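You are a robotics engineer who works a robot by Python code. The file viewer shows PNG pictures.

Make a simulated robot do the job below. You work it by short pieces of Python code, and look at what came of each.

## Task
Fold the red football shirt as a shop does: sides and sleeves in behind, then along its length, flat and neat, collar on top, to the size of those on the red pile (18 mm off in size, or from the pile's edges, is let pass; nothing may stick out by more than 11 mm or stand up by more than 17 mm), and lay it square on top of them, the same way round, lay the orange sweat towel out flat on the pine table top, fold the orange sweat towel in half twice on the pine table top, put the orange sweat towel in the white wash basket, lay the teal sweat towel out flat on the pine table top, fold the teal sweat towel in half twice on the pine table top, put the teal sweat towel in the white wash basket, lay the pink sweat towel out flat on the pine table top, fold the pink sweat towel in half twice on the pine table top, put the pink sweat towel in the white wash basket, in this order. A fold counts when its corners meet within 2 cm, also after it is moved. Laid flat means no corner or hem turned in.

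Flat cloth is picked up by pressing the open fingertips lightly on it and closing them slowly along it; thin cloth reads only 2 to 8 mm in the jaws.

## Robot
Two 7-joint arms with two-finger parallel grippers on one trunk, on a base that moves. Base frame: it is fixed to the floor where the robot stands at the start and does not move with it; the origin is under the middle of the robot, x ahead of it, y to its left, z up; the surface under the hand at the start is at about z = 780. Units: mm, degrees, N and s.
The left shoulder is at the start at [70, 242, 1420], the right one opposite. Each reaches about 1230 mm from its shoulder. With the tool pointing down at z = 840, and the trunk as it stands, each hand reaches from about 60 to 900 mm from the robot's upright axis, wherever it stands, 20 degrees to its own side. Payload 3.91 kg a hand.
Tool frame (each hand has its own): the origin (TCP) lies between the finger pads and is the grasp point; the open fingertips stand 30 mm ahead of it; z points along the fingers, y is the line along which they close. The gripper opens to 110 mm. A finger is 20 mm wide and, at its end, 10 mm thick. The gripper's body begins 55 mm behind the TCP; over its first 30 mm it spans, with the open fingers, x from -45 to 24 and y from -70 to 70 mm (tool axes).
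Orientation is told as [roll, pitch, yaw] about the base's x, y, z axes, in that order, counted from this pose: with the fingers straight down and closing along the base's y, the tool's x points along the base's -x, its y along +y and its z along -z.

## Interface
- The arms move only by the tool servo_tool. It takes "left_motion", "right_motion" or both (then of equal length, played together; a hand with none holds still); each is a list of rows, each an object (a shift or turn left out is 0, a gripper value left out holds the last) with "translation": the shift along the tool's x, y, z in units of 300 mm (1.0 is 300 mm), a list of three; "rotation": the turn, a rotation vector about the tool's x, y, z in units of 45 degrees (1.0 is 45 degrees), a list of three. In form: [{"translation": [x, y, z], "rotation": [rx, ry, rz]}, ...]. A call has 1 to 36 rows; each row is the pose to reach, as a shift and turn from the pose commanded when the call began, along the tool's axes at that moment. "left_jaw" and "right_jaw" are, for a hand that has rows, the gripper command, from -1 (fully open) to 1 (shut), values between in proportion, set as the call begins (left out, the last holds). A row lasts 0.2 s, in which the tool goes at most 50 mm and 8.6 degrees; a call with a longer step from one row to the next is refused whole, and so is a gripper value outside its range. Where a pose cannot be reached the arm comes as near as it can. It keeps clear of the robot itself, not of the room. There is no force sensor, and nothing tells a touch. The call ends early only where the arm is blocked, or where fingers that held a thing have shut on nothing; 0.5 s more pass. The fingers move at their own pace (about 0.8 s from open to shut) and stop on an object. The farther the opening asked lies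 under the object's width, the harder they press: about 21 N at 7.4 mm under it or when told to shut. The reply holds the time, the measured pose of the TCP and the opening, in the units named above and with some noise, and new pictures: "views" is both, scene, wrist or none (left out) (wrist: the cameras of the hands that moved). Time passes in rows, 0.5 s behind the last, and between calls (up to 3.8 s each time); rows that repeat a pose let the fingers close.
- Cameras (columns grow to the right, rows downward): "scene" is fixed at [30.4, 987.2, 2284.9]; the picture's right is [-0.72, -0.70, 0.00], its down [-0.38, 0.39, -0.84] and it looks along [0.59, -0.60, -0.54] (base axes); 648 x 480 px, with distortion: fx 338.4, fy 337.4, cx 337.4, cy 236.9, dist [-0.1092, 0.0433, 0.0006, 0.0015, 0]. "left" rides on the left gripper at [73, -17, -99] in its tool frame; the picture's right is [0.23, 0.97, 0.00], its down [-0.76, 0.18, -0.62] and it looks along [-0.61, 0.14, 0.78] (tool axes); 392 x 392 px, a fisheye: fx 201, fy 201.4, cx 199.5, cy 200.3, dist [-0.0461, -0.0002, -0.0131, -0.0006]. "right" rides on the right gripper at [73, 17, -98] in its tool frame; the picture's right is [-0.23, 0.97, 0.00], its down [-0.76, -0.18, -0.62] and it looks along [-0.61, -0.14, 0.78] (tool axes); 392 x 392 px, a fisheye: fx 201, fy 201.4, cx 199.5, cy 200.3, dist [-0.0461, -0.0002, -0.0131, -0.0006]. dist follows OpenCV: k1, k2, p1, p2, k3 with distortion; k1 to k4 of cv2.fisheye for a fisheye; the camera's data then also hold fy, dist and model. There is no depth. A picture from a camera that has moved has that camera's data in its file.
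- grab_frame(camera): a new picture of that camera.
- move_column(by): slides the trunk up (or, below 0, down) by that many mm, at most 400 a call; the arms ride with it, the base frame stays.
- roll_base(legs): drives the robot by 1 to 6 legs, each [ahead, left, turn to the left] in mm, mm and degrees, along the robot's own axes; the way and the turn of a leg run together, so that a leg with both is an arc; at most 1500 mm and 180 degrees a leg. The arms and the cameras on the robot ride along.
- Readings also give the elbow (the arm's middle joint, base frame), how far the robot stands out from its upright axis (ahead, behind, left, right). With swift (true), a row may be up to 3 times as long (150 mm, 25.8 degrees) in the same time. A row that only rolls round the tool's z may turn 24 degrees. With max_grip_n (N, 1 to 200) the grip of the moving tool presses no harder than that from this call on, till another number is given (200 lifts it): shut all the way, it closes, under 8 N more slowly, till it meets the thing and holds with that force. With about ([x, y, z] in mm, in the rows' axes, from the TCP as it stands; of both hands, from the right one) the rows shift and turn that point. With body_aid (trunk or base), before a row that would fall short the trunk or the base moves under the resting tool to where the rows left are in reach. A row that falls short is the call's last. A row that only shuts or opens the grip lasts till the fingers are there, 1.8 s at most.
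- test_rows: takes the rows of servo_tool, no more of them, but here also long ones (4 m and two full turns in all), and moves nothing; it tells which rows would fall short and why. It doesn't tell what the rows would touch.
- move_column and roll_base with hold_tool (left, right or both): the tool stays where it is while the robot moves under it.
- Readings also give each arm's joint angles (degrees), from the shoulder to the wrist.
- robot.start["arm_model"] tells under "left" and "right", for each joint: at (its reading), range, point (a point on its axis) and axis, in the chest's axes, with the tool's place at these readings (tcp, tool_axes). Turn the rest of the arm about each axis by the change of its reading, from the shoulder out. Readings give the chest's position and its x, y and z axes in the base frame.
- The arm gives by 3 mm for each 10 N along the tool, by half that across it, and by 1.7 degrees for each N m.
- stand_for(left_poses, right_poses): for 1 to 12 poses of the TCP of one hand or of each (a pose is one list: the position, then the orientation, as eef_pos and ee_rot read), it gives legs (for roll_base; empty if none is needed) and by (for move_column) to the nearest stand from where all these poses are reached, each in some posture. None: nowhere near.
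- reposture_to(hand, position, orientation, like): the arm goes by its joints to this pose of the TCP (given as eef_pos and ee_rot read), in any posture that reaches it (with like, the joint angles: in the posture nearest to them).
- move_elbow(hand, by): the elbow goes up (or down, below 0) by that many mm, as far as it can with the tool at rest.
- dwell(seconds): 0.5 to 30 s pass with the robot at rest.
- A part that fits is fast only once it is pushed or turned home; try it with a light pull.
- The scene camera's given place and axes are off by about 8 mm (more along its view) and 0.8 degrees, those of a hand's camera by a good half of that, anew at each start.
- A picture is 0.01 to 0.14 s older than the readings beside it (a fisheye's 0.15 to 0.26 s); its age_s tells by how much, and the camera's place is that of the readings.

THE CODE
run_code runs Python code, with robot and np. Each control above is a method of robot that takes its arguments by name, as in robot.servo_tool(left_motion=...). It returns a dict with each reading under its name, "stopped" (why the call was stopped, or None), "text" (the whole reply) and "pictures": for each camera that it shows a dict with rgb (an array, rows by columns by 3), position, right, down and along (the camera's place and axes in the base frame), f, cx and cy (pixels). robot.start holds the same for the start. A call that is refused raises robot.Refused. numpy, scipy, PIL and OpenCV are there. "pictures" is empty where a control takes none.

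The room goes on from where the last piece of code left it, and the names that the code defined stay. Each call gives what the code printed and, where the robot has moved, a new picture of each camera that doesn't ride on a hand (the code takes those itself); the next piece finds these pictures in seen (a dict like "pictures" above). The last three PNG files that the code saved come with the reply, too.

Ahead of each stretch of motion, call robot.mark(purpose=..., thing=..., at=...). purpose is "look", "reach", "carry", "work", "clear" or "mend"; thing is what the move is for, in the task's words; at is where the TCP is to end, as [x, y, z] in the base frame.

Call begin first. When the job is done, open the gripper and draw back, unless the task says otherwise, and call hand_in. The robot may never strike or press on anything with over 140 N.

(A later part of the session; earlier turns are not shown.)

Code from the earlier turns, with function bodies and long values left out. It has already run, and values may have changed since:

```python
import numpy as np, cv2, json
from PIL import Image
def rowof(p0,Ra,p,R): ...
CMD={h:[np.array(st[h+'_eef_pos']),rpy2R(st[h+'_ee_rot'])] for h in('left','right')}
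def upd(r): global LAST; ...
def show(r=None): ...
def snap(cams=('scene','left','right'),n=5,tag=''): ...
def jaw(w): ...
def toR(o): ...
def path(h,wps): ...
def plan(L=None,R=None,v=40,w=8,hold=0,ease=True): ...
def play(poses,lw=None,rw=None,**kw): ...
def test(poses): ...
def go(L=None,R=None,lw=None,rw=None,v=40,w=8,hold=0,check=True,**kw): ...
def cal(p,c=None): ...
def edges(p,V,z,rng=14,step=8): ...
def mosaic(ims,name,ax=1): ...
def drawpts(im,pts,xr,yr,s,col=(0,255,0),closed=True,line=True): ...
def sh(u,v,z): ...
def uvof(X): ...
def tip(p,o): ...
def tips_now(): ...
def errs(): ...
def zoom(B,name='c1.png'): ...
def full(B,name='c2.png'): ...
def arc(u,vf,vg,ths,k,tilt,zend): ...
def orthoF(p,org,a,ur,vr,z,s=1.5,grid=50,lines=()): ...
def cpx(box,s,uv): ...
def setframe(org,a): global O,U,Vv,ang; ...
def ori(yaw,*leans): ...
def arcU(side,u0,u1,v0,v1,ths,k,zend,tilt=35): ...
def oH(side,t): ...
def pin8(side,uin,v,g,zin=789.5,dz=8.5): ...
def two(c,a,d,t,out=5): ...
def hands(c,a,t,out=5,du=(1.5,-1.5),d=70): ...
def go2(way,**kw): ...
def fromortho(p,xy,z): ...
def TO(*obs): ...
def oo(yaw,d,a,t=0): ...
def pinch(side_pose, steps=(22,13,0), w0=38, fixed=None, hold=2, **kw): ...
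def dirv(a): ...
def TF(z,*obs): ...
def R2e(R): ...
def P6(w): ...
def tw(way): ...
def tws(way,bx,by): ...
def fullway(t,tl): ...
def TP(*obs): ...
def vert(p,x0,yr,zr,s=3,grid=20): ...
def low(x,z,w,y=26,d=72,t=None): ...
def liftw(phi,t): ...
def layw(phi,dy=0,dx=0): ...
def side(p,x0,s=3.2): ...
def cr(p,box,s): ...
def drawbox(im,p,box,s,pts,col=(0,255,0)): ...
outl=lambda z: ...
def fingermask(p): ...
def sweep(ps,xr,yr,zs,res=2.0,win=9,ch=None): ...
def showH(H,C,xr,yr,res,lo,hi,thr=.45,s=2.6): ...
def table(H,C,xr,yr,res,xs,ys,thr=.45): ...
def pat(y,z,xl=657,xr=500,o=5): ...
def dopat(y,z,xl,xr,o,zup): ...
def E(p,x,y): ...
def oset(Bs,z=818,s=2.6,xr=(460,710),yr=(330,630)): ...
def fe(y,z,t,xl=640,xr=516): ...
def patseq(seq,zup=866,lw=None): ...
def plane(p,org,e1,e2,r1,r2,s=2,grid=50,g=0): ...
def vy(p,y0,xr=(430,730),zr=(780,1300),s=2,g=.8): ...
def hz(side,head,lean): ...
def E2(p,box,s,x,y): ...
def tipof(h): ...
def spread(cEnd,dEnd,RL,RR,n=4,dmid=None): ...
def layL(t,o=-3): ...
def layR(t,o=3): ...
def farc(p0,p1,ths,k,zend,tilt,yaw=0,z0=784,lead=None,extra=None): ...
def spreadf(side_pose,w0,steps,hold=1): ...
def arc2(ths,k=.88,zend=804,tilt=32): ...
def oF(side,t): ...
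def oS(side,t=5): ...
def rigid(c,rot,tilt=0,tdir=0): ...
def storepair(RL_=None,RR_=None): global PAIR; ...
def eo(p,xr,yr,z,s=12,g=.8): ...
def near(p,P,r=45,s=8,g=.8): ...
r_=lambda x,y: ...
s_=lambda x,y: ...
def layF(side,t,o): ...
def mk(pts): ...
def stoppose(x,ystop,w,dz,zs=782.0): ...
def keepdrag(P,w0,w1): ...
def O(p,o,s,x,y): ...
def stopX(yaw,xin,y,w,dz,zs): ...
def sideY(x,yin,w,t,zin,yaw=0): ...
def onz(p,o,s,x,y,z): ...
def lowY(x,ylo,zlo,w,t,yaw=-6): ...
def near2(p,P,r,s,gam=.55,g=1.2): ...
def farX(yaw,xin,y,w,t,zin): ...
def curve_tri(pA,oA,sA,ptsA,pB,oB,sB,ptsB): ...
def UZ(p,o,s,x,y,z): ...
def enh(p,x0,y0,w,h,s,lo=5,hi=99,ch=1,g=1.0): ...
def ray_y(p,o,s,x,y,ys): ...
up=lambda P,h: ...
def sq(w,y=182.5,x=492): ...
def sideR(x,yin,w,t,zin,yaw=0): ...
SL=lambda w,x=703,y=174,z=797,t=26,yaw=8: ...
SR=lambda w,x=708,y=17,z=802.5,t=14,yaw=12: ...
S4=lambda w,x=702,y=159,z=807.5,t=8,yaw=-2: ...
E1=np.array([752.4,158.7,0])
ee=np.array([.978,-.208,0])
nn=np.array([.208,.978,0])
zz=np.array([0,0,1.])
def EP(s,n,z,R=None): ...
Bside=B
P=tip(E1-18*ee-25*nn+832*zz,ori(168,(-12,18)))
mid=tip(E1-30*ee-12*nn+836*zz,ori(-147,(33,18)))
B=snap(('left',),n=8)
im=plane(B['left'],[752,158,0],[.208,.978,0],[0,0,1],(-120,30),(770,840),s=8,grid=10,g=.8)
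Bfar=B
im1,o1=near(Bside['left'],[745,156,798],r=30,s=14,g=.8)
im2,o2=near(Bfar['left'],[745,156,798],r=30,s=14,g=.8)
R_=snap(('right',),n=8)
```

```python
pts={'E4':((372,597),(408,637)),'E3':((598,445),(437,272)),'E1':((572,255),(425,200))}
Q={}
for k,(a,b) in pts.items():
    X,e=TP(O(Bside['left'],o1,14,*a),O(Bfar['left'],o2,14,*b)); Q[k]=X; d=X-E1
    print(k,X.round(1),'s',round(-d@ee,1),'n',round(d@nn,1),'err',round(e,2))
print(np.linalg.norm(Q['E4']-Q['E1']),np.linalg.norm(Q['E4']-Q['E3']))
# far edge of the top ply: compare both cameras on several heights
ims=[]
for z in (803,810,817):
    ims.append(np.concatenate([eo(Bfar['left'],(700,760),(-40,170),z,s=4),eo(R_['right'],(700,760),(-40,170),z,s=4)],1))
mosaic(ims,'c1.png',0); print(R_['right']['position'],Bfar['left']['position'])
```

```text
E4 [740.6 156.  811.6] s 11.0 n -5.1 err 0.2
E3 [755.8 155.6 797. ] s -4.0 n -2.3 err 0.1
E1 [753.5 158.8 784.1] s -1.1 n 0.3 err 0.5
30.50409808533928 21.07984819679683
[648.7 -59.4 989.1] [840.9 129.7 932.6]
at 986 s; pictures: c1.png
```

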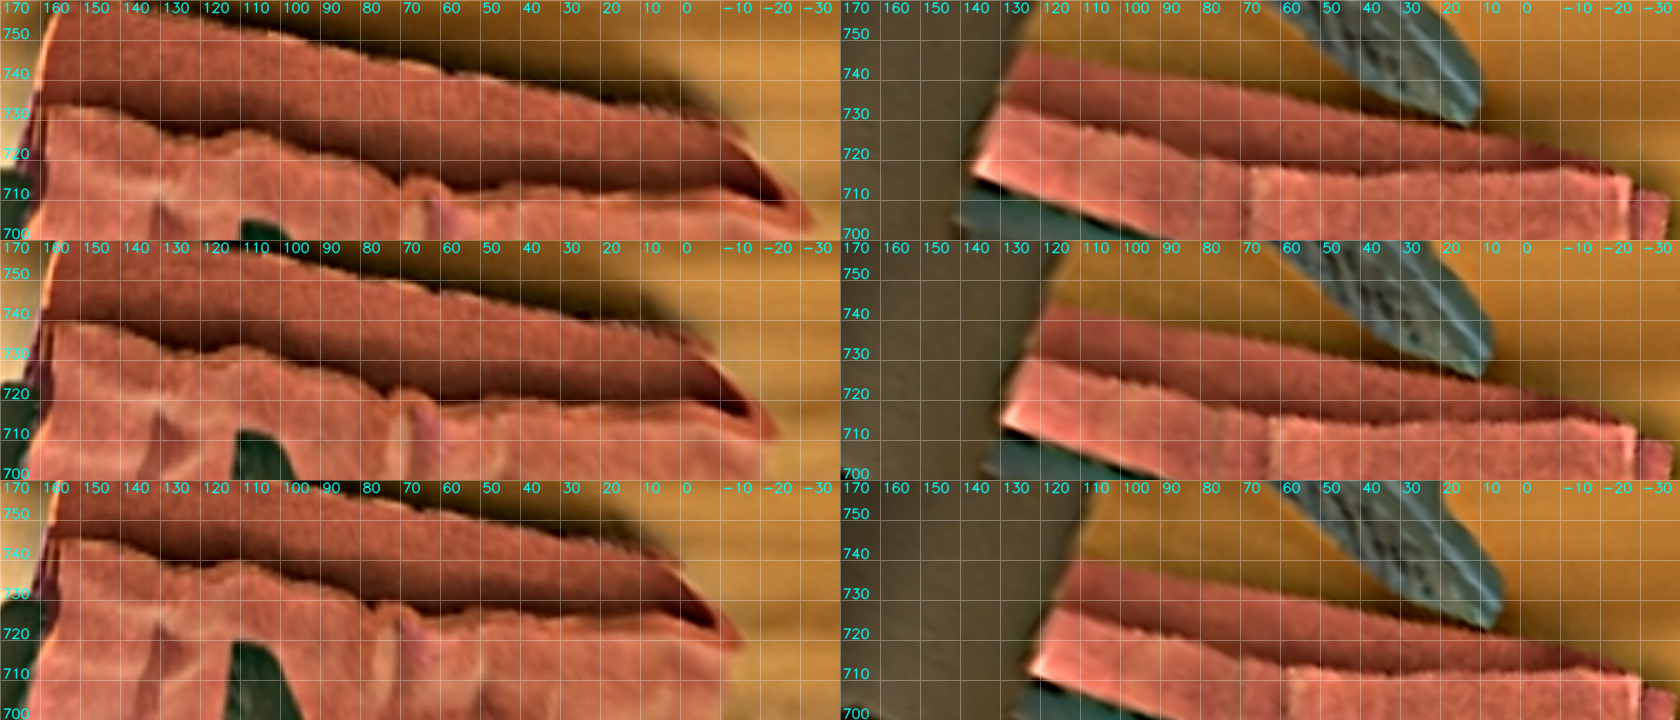

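```python
Rv=ori(168)
robot.mark(purpose='work',thing='pink sweat towel',at=EP(24,-37,792,Rv)[0].round().tolist())
r=go(L=[EP(25,-39,822,ori(168,(-12,6))),EP(25,-38,812,Rv)],lw=50,v=30)
r=go(L=[EP(24,-37,792,Rv)],v=10,hold=1)
print(r['left_eef_pos'],CMD['left'][0],r['left_width'])
A0=snap(('left',),n=4)
for wv in (42,33):
    r=go(L=[EP(24,-37-(50-wv)/2,792,Rv)],lw=wv,hold=1,check=False)
print(r['left_eef_pos'],CMD['left'][0],r['left_width'])
A1=snap(('left',),n=4)
ims=[near(A['left'],[730,128,797],r=60,s=7,g=.8)[0][::-1,::-1] for A in (A0,A1)]
mosaic(ims,'c1.png')
```

```text
[722.0, 127.3, 823.9] [721.232 130.006 822.   ] 50.5
[720.6, 119.8, 824.3] [719.464 121.693 822.   ] 33.2
at 989 s; pictures: scene, c1.png
```

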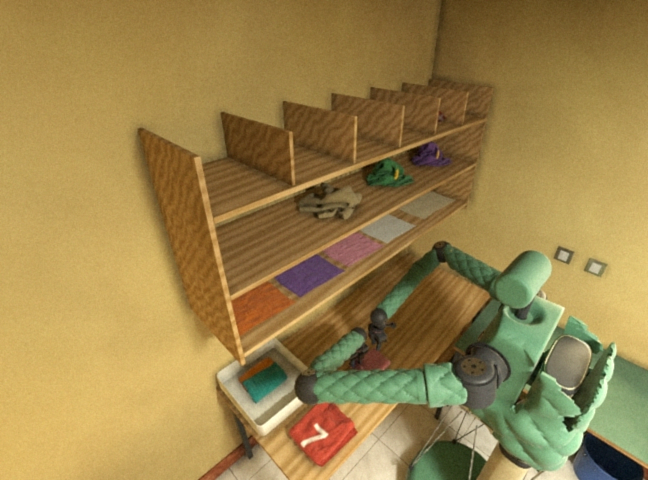

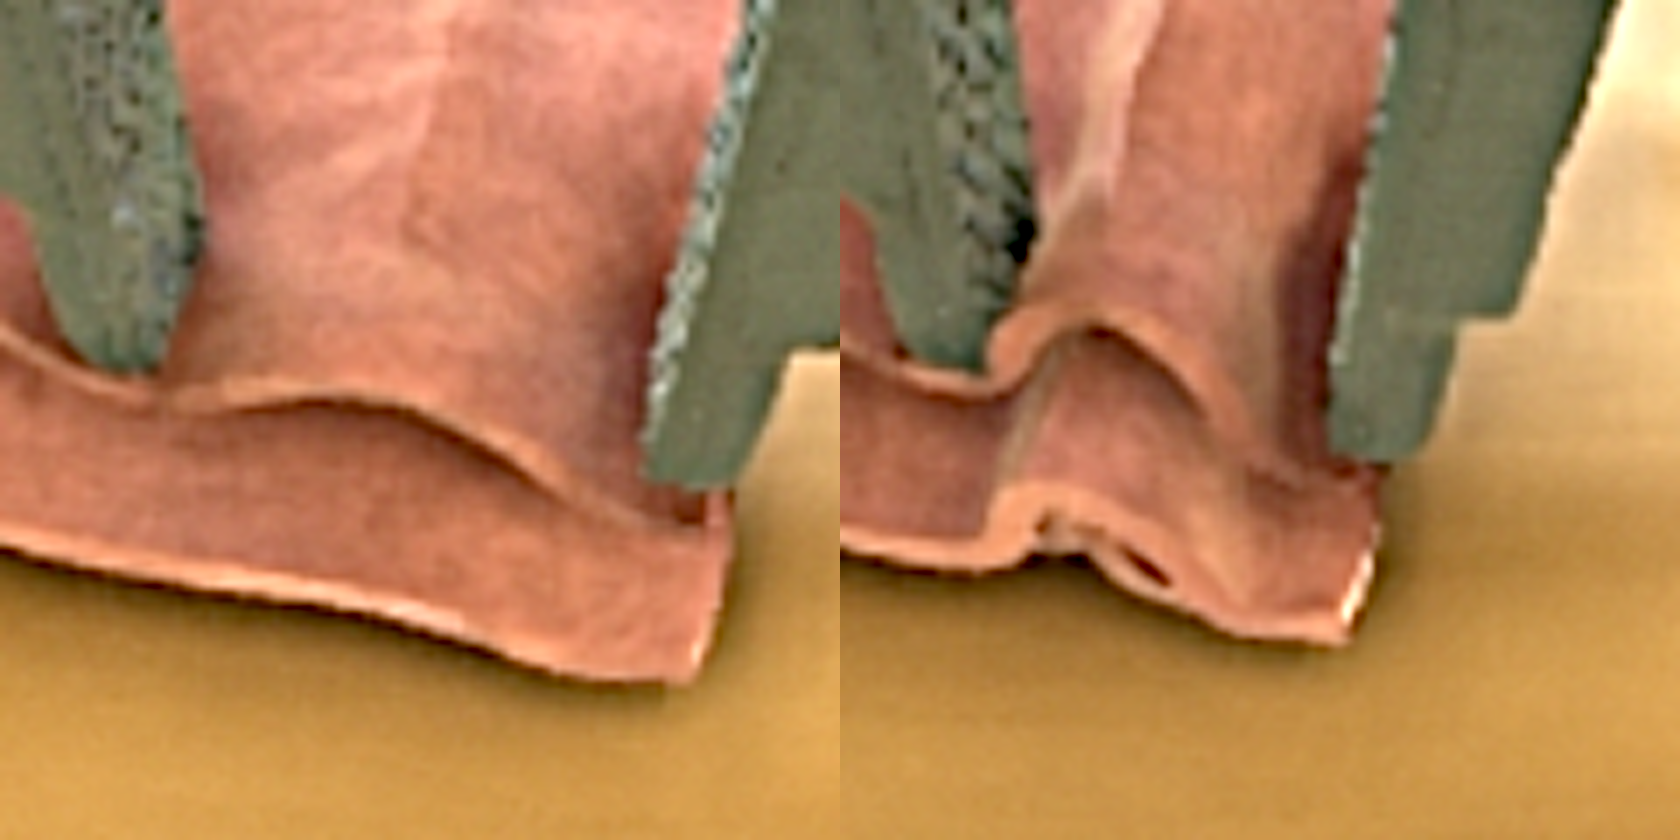

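```python
for wv in (42,50):
    r=go(L=[EP(24,-37-(50-wv)/2,792,Rv)],lw=wv,hold=1,check=False)
A0=snap(('left',),n=4)
robot.mark(purpose='clear',thing='pink sweat towel',at=EP(18,-25,832,Rv)[0].round().tolist())
r=go(L=[EP(24,-37,812,Rv),EP(20,-25,832,ori(-160,(20,16)))],v=25)
A1=snap(('left',),n=6)
ims=[near(A['left'],[730,128,797],r=60,s=7,g=.8)[0][::-1,::-1] for A in (A0,A1)]
mosaic(ims,'c1.png'); show()
```

```text
left [735.8, 140.7, 860.7] [-0.1, -15.9, -160.0] w 50.5 cmd [735.4 143.7 860.8] [   0.  -16. -160.] elb [545.0, 565.0, 1231.0] q [75.3, 42.4, -103.5, 103.1, 89.2, -72.2, -100.2]
right [690.3, 3.4, 891.0] [0.2, -0.1, 69.9] w 35.9 cmd [690.    6.  891.5] [ 0.  0. 70.] elb [632.0, -463.0, 1269.0] q [82.6, 25.8, -111.1, 110.4, 73.9, -69.7, 18.8]
t 992.2 stopped None base [68.0, -12.7, -0.0] chest [80.7, -13.5, 1346.2]
at 992 s; pictures: scene, c1.png
```

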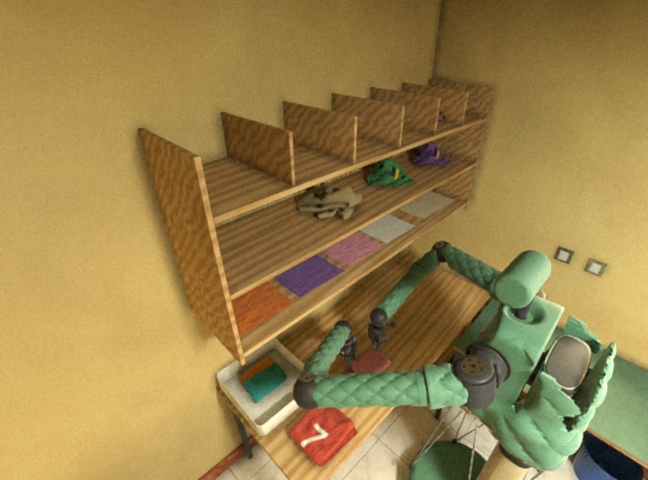

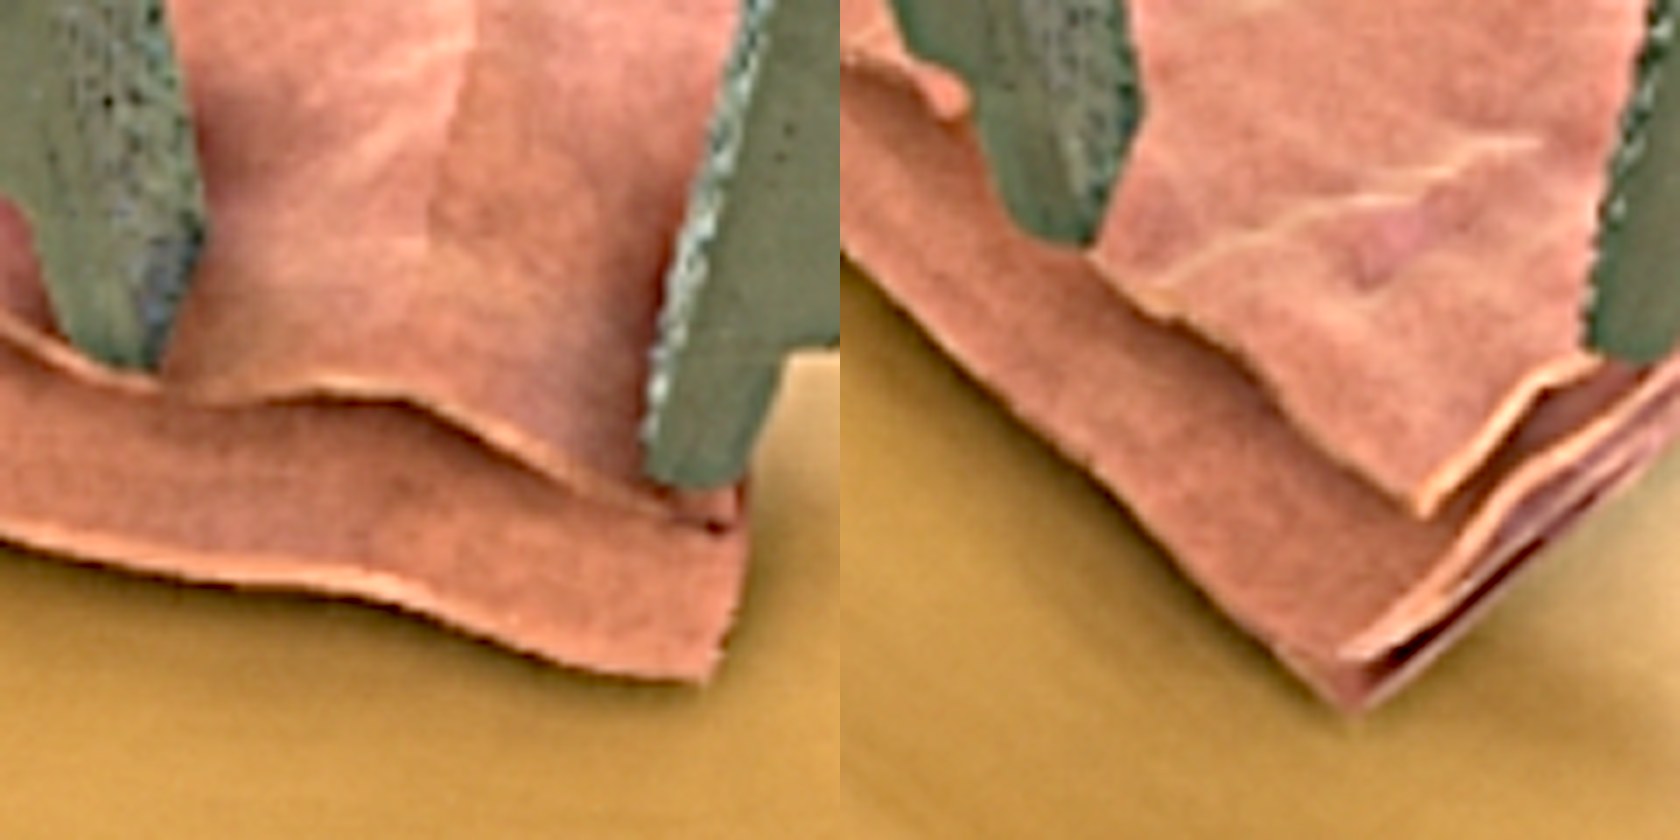

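```python
Bdiag=A1
robot.mark(purpose='reach',thing='pink sweat towel',at=EP(50,0,832)[0].round().tolist())
r=go(L=[EP(50,0,832,ori(-102,(78,25)))],lw=40,v=45,w=8.4)
B=snap(('left',),n=8); Bside=B
im=plane(B['left'],[752,158,0],[-.978,.208,0],[0,0,1],(-25,140),(770,830),s=8,grid=10,g=.8)
Image.fromarray(im).save('c2.png')
im1,o1=near(Bside['left'],[745,156,798],r=30,s=14,g=.8)
im2,o2=near(Bdiag['left'],[745,156,798],r=30,s=14,g=.8)
mosaic([im1,im2],'c1.png'); print(o1,o2)
```

```text
(219, 125) (165, 91)
at 994 s; pictures: scene, c2.png, c1.png
```

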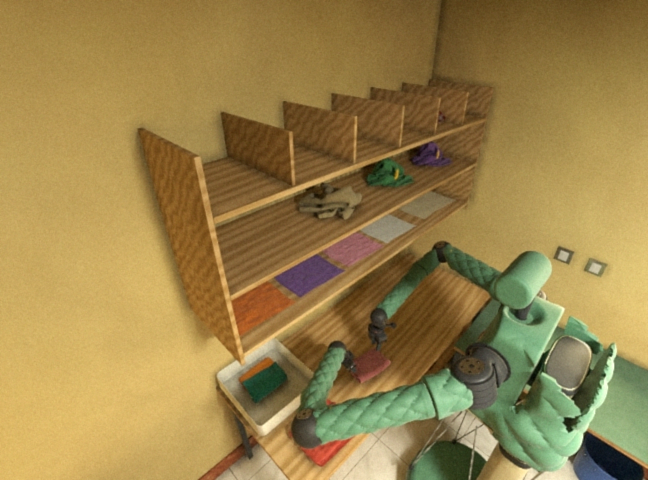

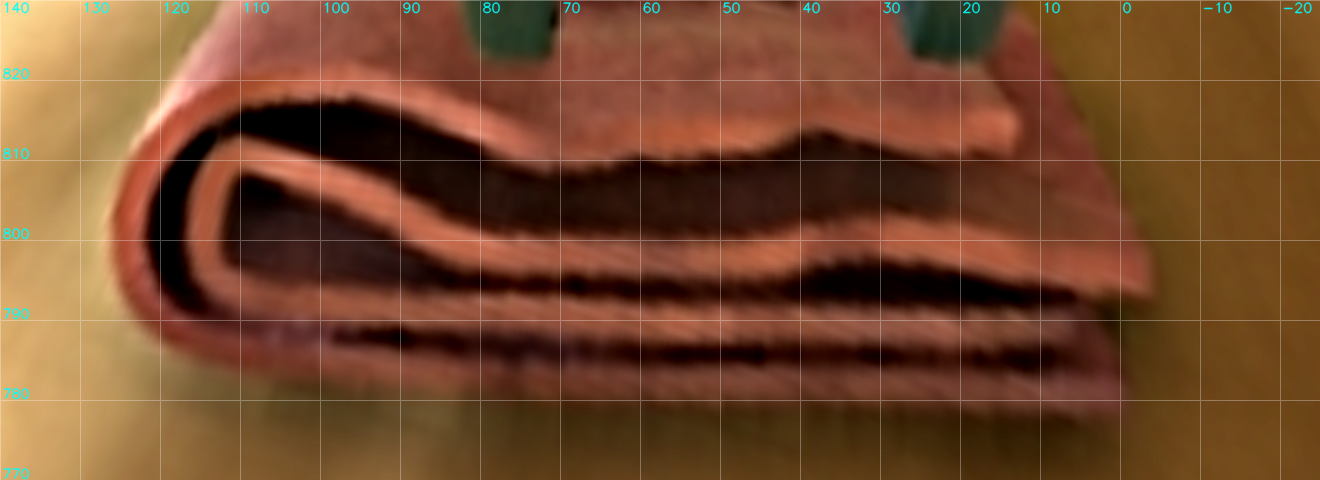

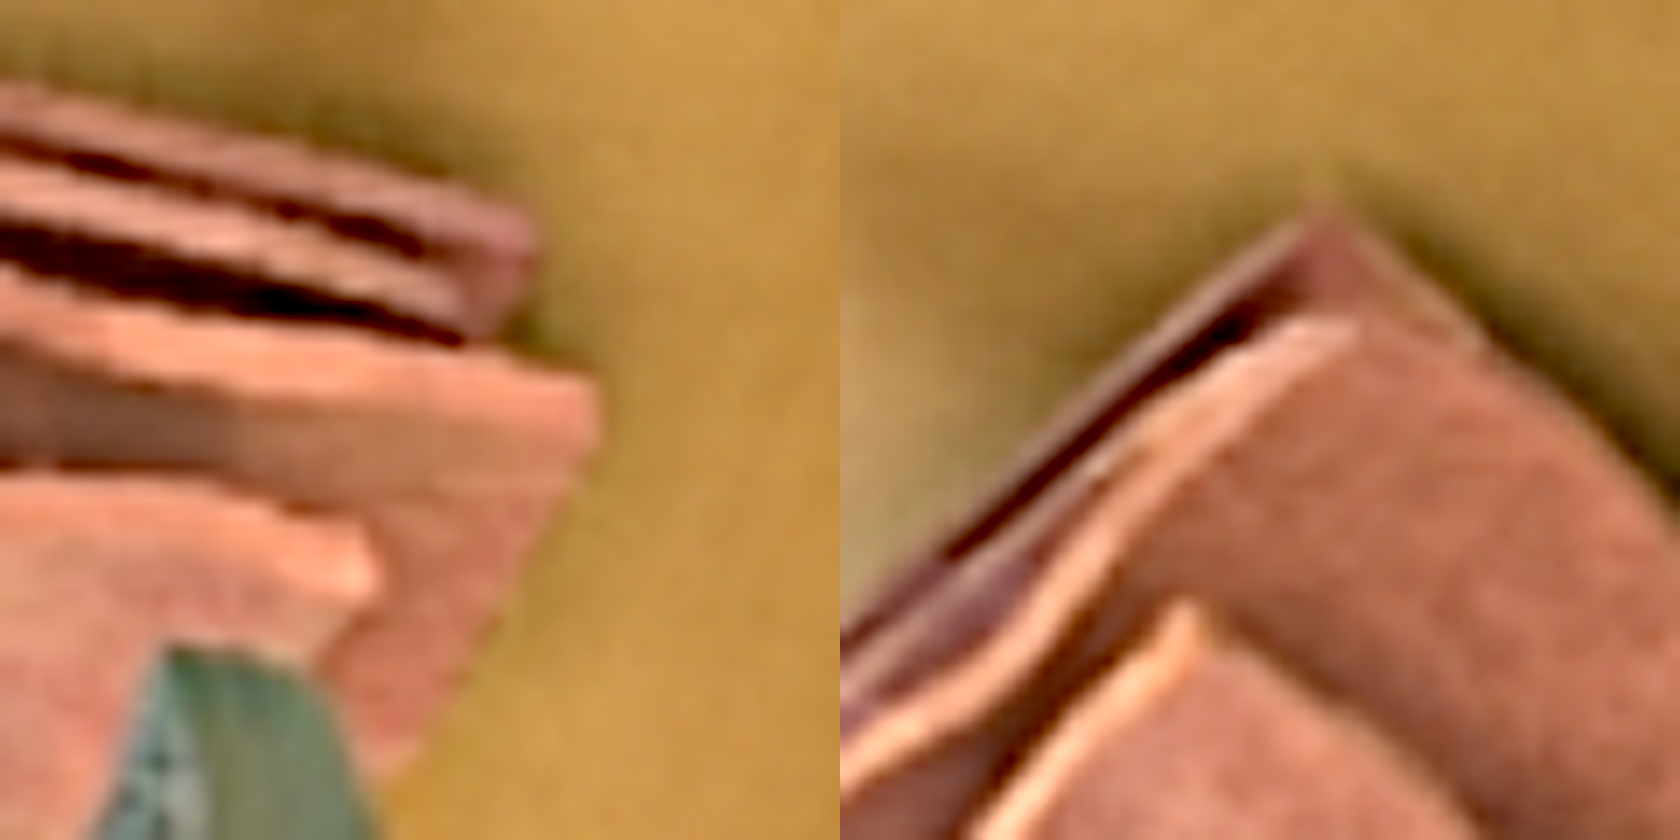

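```python
pts={'E4':((375,572),(352,622)),'E3':((600,410),(512,318)),'E1':((537,240),(485,207))}
Q={}
for k,(a,b) in pts.items():
    X,e=TP(O(Bside['left'],o1,14,*a),O(Bdiag['left'],o2,14,*b)); Q[k]=X; d=X-E1
    print(k,X.round(1),'s',round(-d@ee,1),'n',round(d@nn,1),'err',round(e,2))
print(np.linalg.norm(Q['E4']-Q['E1']),np.linalg.norm(Q['E4']-Q['E3']),np.linalg.norm((Q['E4']-Q['E1'])[:2]),np.linalg.norm((Q['E4']-Q['E3'])[:2]))
im,o=near(Bdiag['left'],[700,110,800],r=100,s=5,g=.8)
Image.fromarray(im[::-1,::-1]).save('c1.png')
im,o=near(Bside['left'],[690,140,800],r=100,s=5,g=.8)
Image.fromarray(im[::-1,::-1]).save('c2.png')
```

```text
E4 [740.2 156.8 811.2] s 11.5 n -4.4 err 0.3
E3 [754.9 157.4 797.1] s -2.7 n -0.8 err 1.5
E1 [752.3 158.6 782.2] s 0.1 n -0.1 err 0.2
31.47459292826514 20.37792923729 12.233151678941848 14.712239802287005
at 994 s; pictures: c1.png, c2.png
```

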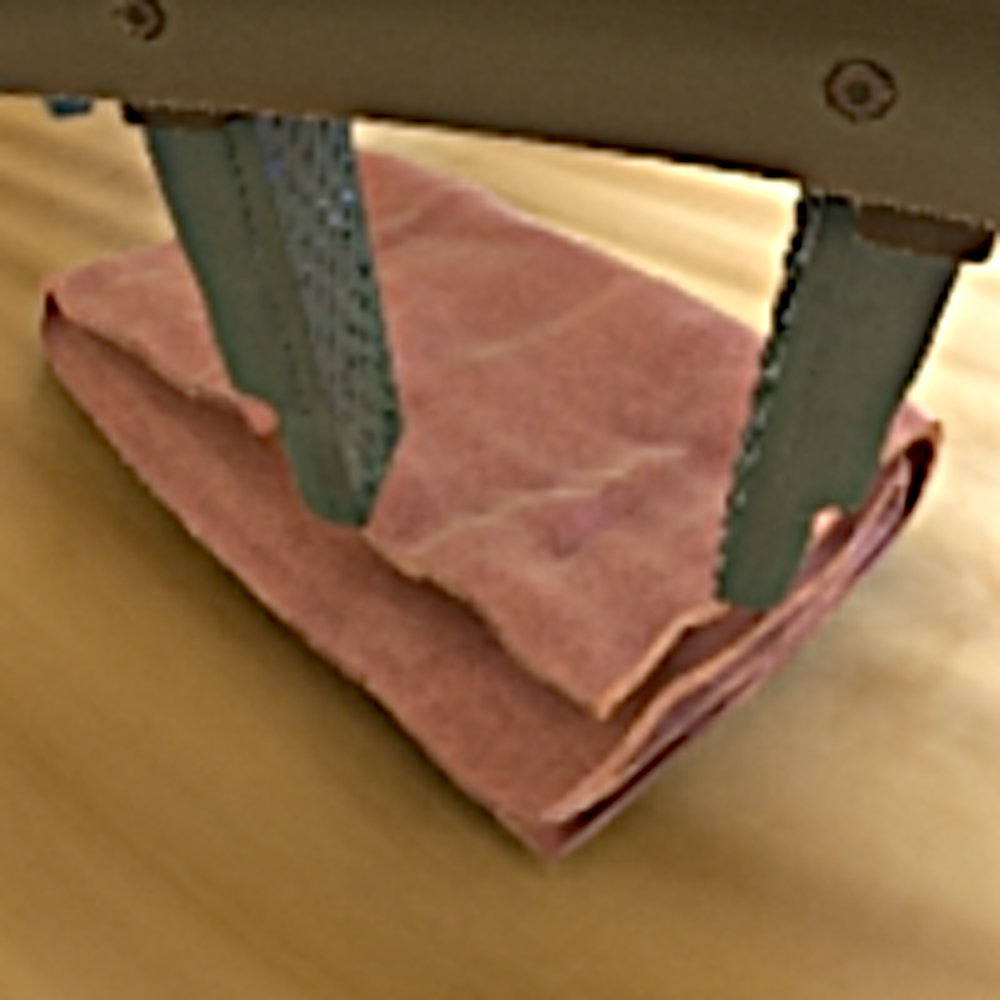

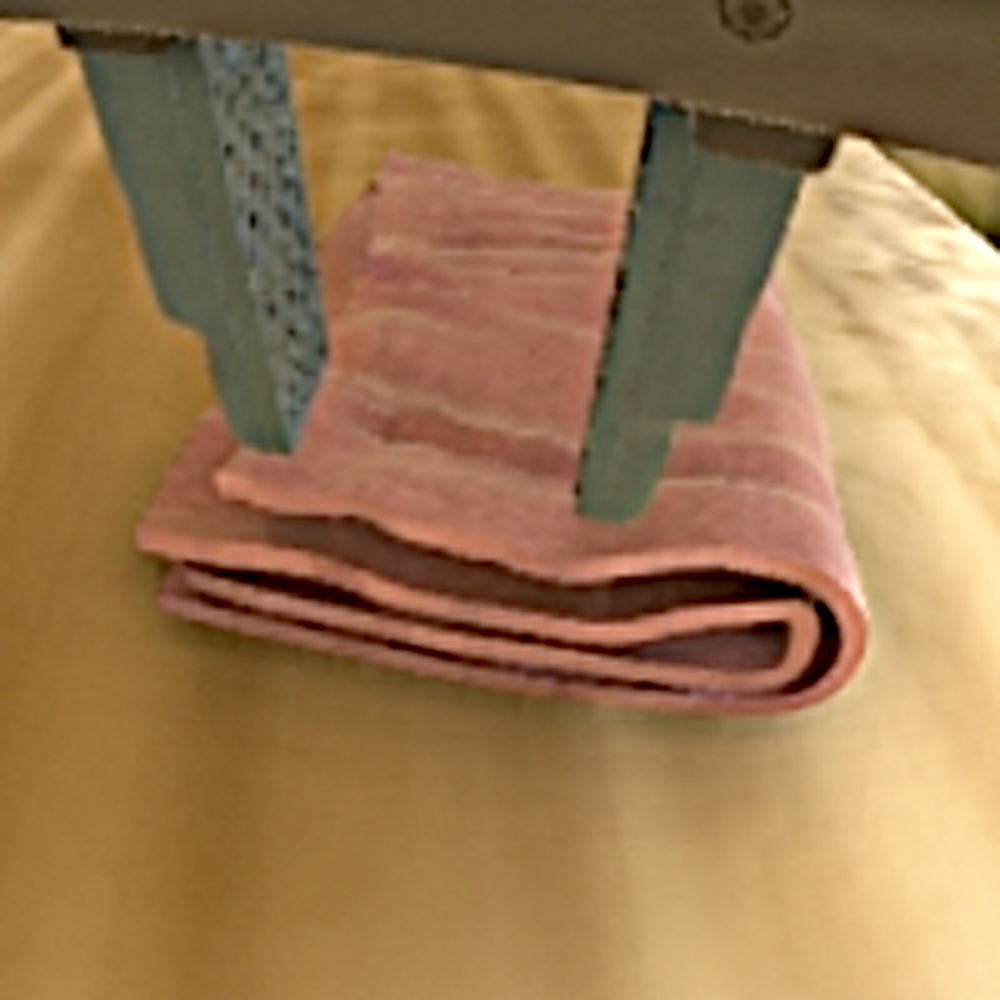

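```python
robot.mark(purpose='mend',thing='pink sweat towel',at=EP(30,-26,792,Rv)[0].round().tolist())
r=go(L=[EP(38,-16,832,ori(-147,(33,12))),EP(31,-27,822,Rv)],lw=32,v=45,w=8.4)
r=go(L=[EP(30,-26,792,Rv)],v=14,hold=1)
print(r['left_eef_pos'],CMD['left'][0],r['left_width'])
A0=snap(('left',),n=4)
for wv in (25,18):
    r=go(L=[EP(30,-26-(32-wv)/2,792,Rv)],lw=wv,hold=1,check=False)
print(r['left_eef_pos'],CMD['left'][0],r['left_width'])
A1=snap(('left',),n=4)
ims=[near(A['left'],[730,138,797],r=52,s=8,g=.8)[0][::-1,::-1] for A in (A0,A1)]
mosaic(ims,'c1.png')
```

```text
[718.2, 139.4, 823.8] [717.652 142.012 822.   ] 32.4
[717.1, 133.8, 824.1] [716.196 135.166 822.   ] 17.0
at 1000 s; pictures: scene, c1.png
```

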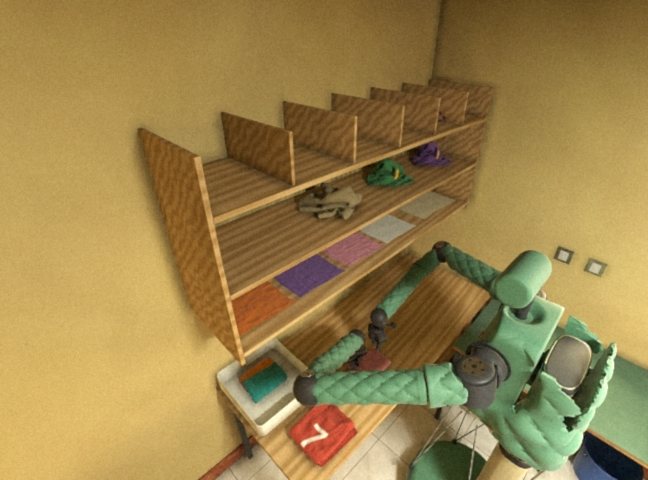

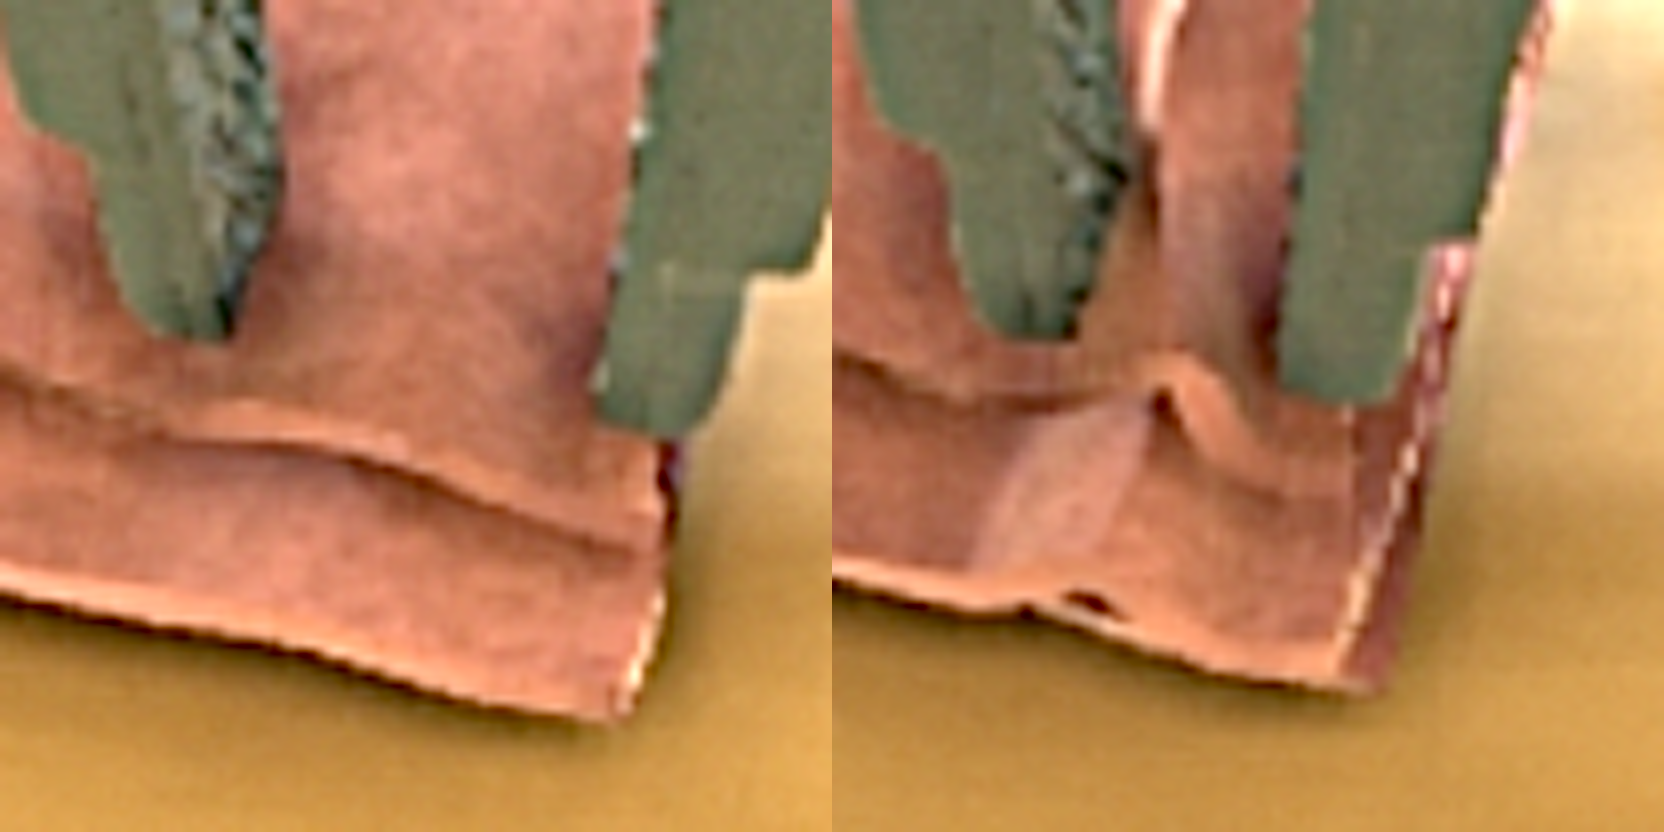

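```python
upd(robot.dwell(seconds=1.5))
for wv in (26,34):
    r=go(L=[EP(30,-26-(32-wv)/2,792,Rv)],lw=wv,hold=1,check=False)
A0=snap(('left',),n=4)
robot.mark(purpose='clear',thing='pink sweat towel',at=EP(20,-25,832,Rv)[0].round().tolist())
r=go(L=[EP(30,-25,812,Rv),EP(24,-22,834,ori(-160,(20,16)))],v=25)
Bdiag=snap(('left',),n=6)
ims=[near(A['left'],[730,138,797],r=52,s=8,g=.8)[0][::-1,::-1] for A in (A0,Bdiag)]
mosaic(ims,'c1.png'); show()
```

```text
left [732.4, 144.9, 863.0] [0.1, -15.8, -160.0] w 33.8 cmd [732.1 147.5 862.8] [   0.  -16. -160.] elb [544.0, 568.0, 1239.0] q [76.4, 42.8, -104.8, 103.8, 89.6, -71.2, -100.1]
right [690.2, 3.5, 891.0] [0.2, -0.1, 69.9] w 35.9 cmd [690.    6.  891.5] [ 0.  0. 70.] elb [632.0, -463.0, 1269.0] q [82.5, 25.8, -111.1, 110.4, 73.9, -69.7, 18.8]
t 1004.1 stopped None base [68.0, -12.7, -0.0] chest [80.6, -13.4, 1346.7]
at 1004 s; pictures: scene, c1.png
```

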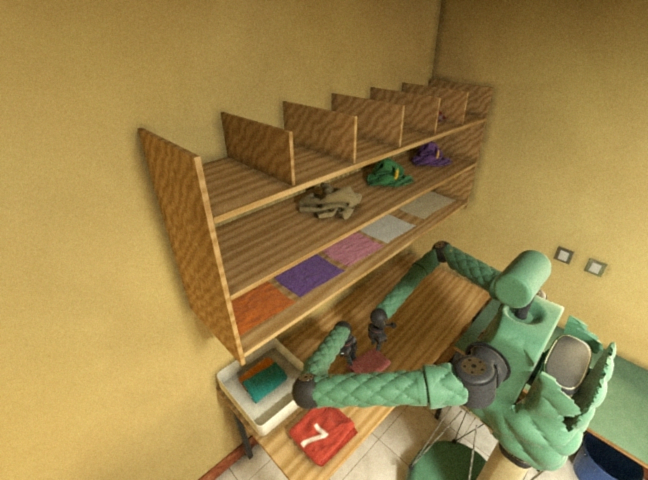

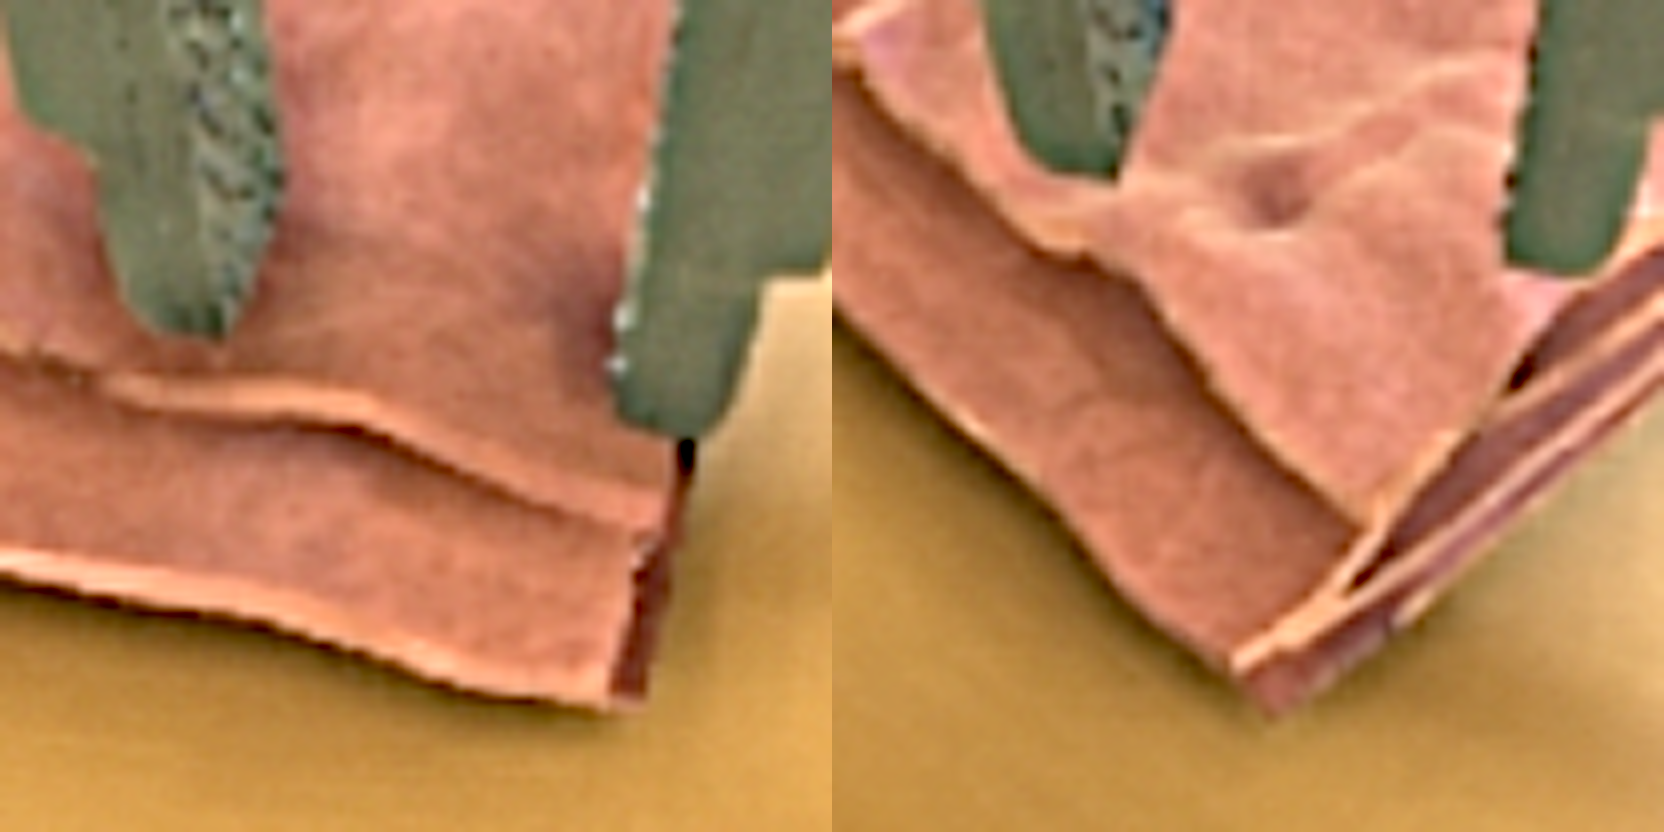

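```python
robot.mark(purpose='reach',thing='pink sweat towel',at=EP(60,0,834)[0].round().tolist())
r=go(L=[EP(55,0,834,ori(-102,(78,25)))],lw=40,v=45,w=8.4)
B=snap(('left',),n=8); Bside=B
im=plane(B['left'],[752,158,0],[-.978,.208,0],[0,0,1],(-25,140),(770,830),s=8,grid=10,g=.8)
Image.fromarray(im).save('c2.png')
im1,o1=near(Bside['left'],[745,156,798],r=30,s=14,g=.8)
im2,o2=near(Bdiag['left'],[745,156,798],r=30,s=14,g=.8)
mosaic([im1,im2],'c1.png'); print(o1,o2)
```

```text
(223, 124) (172, 90)
at 1006 s; pictures: scene, c2.png, c1.png
```

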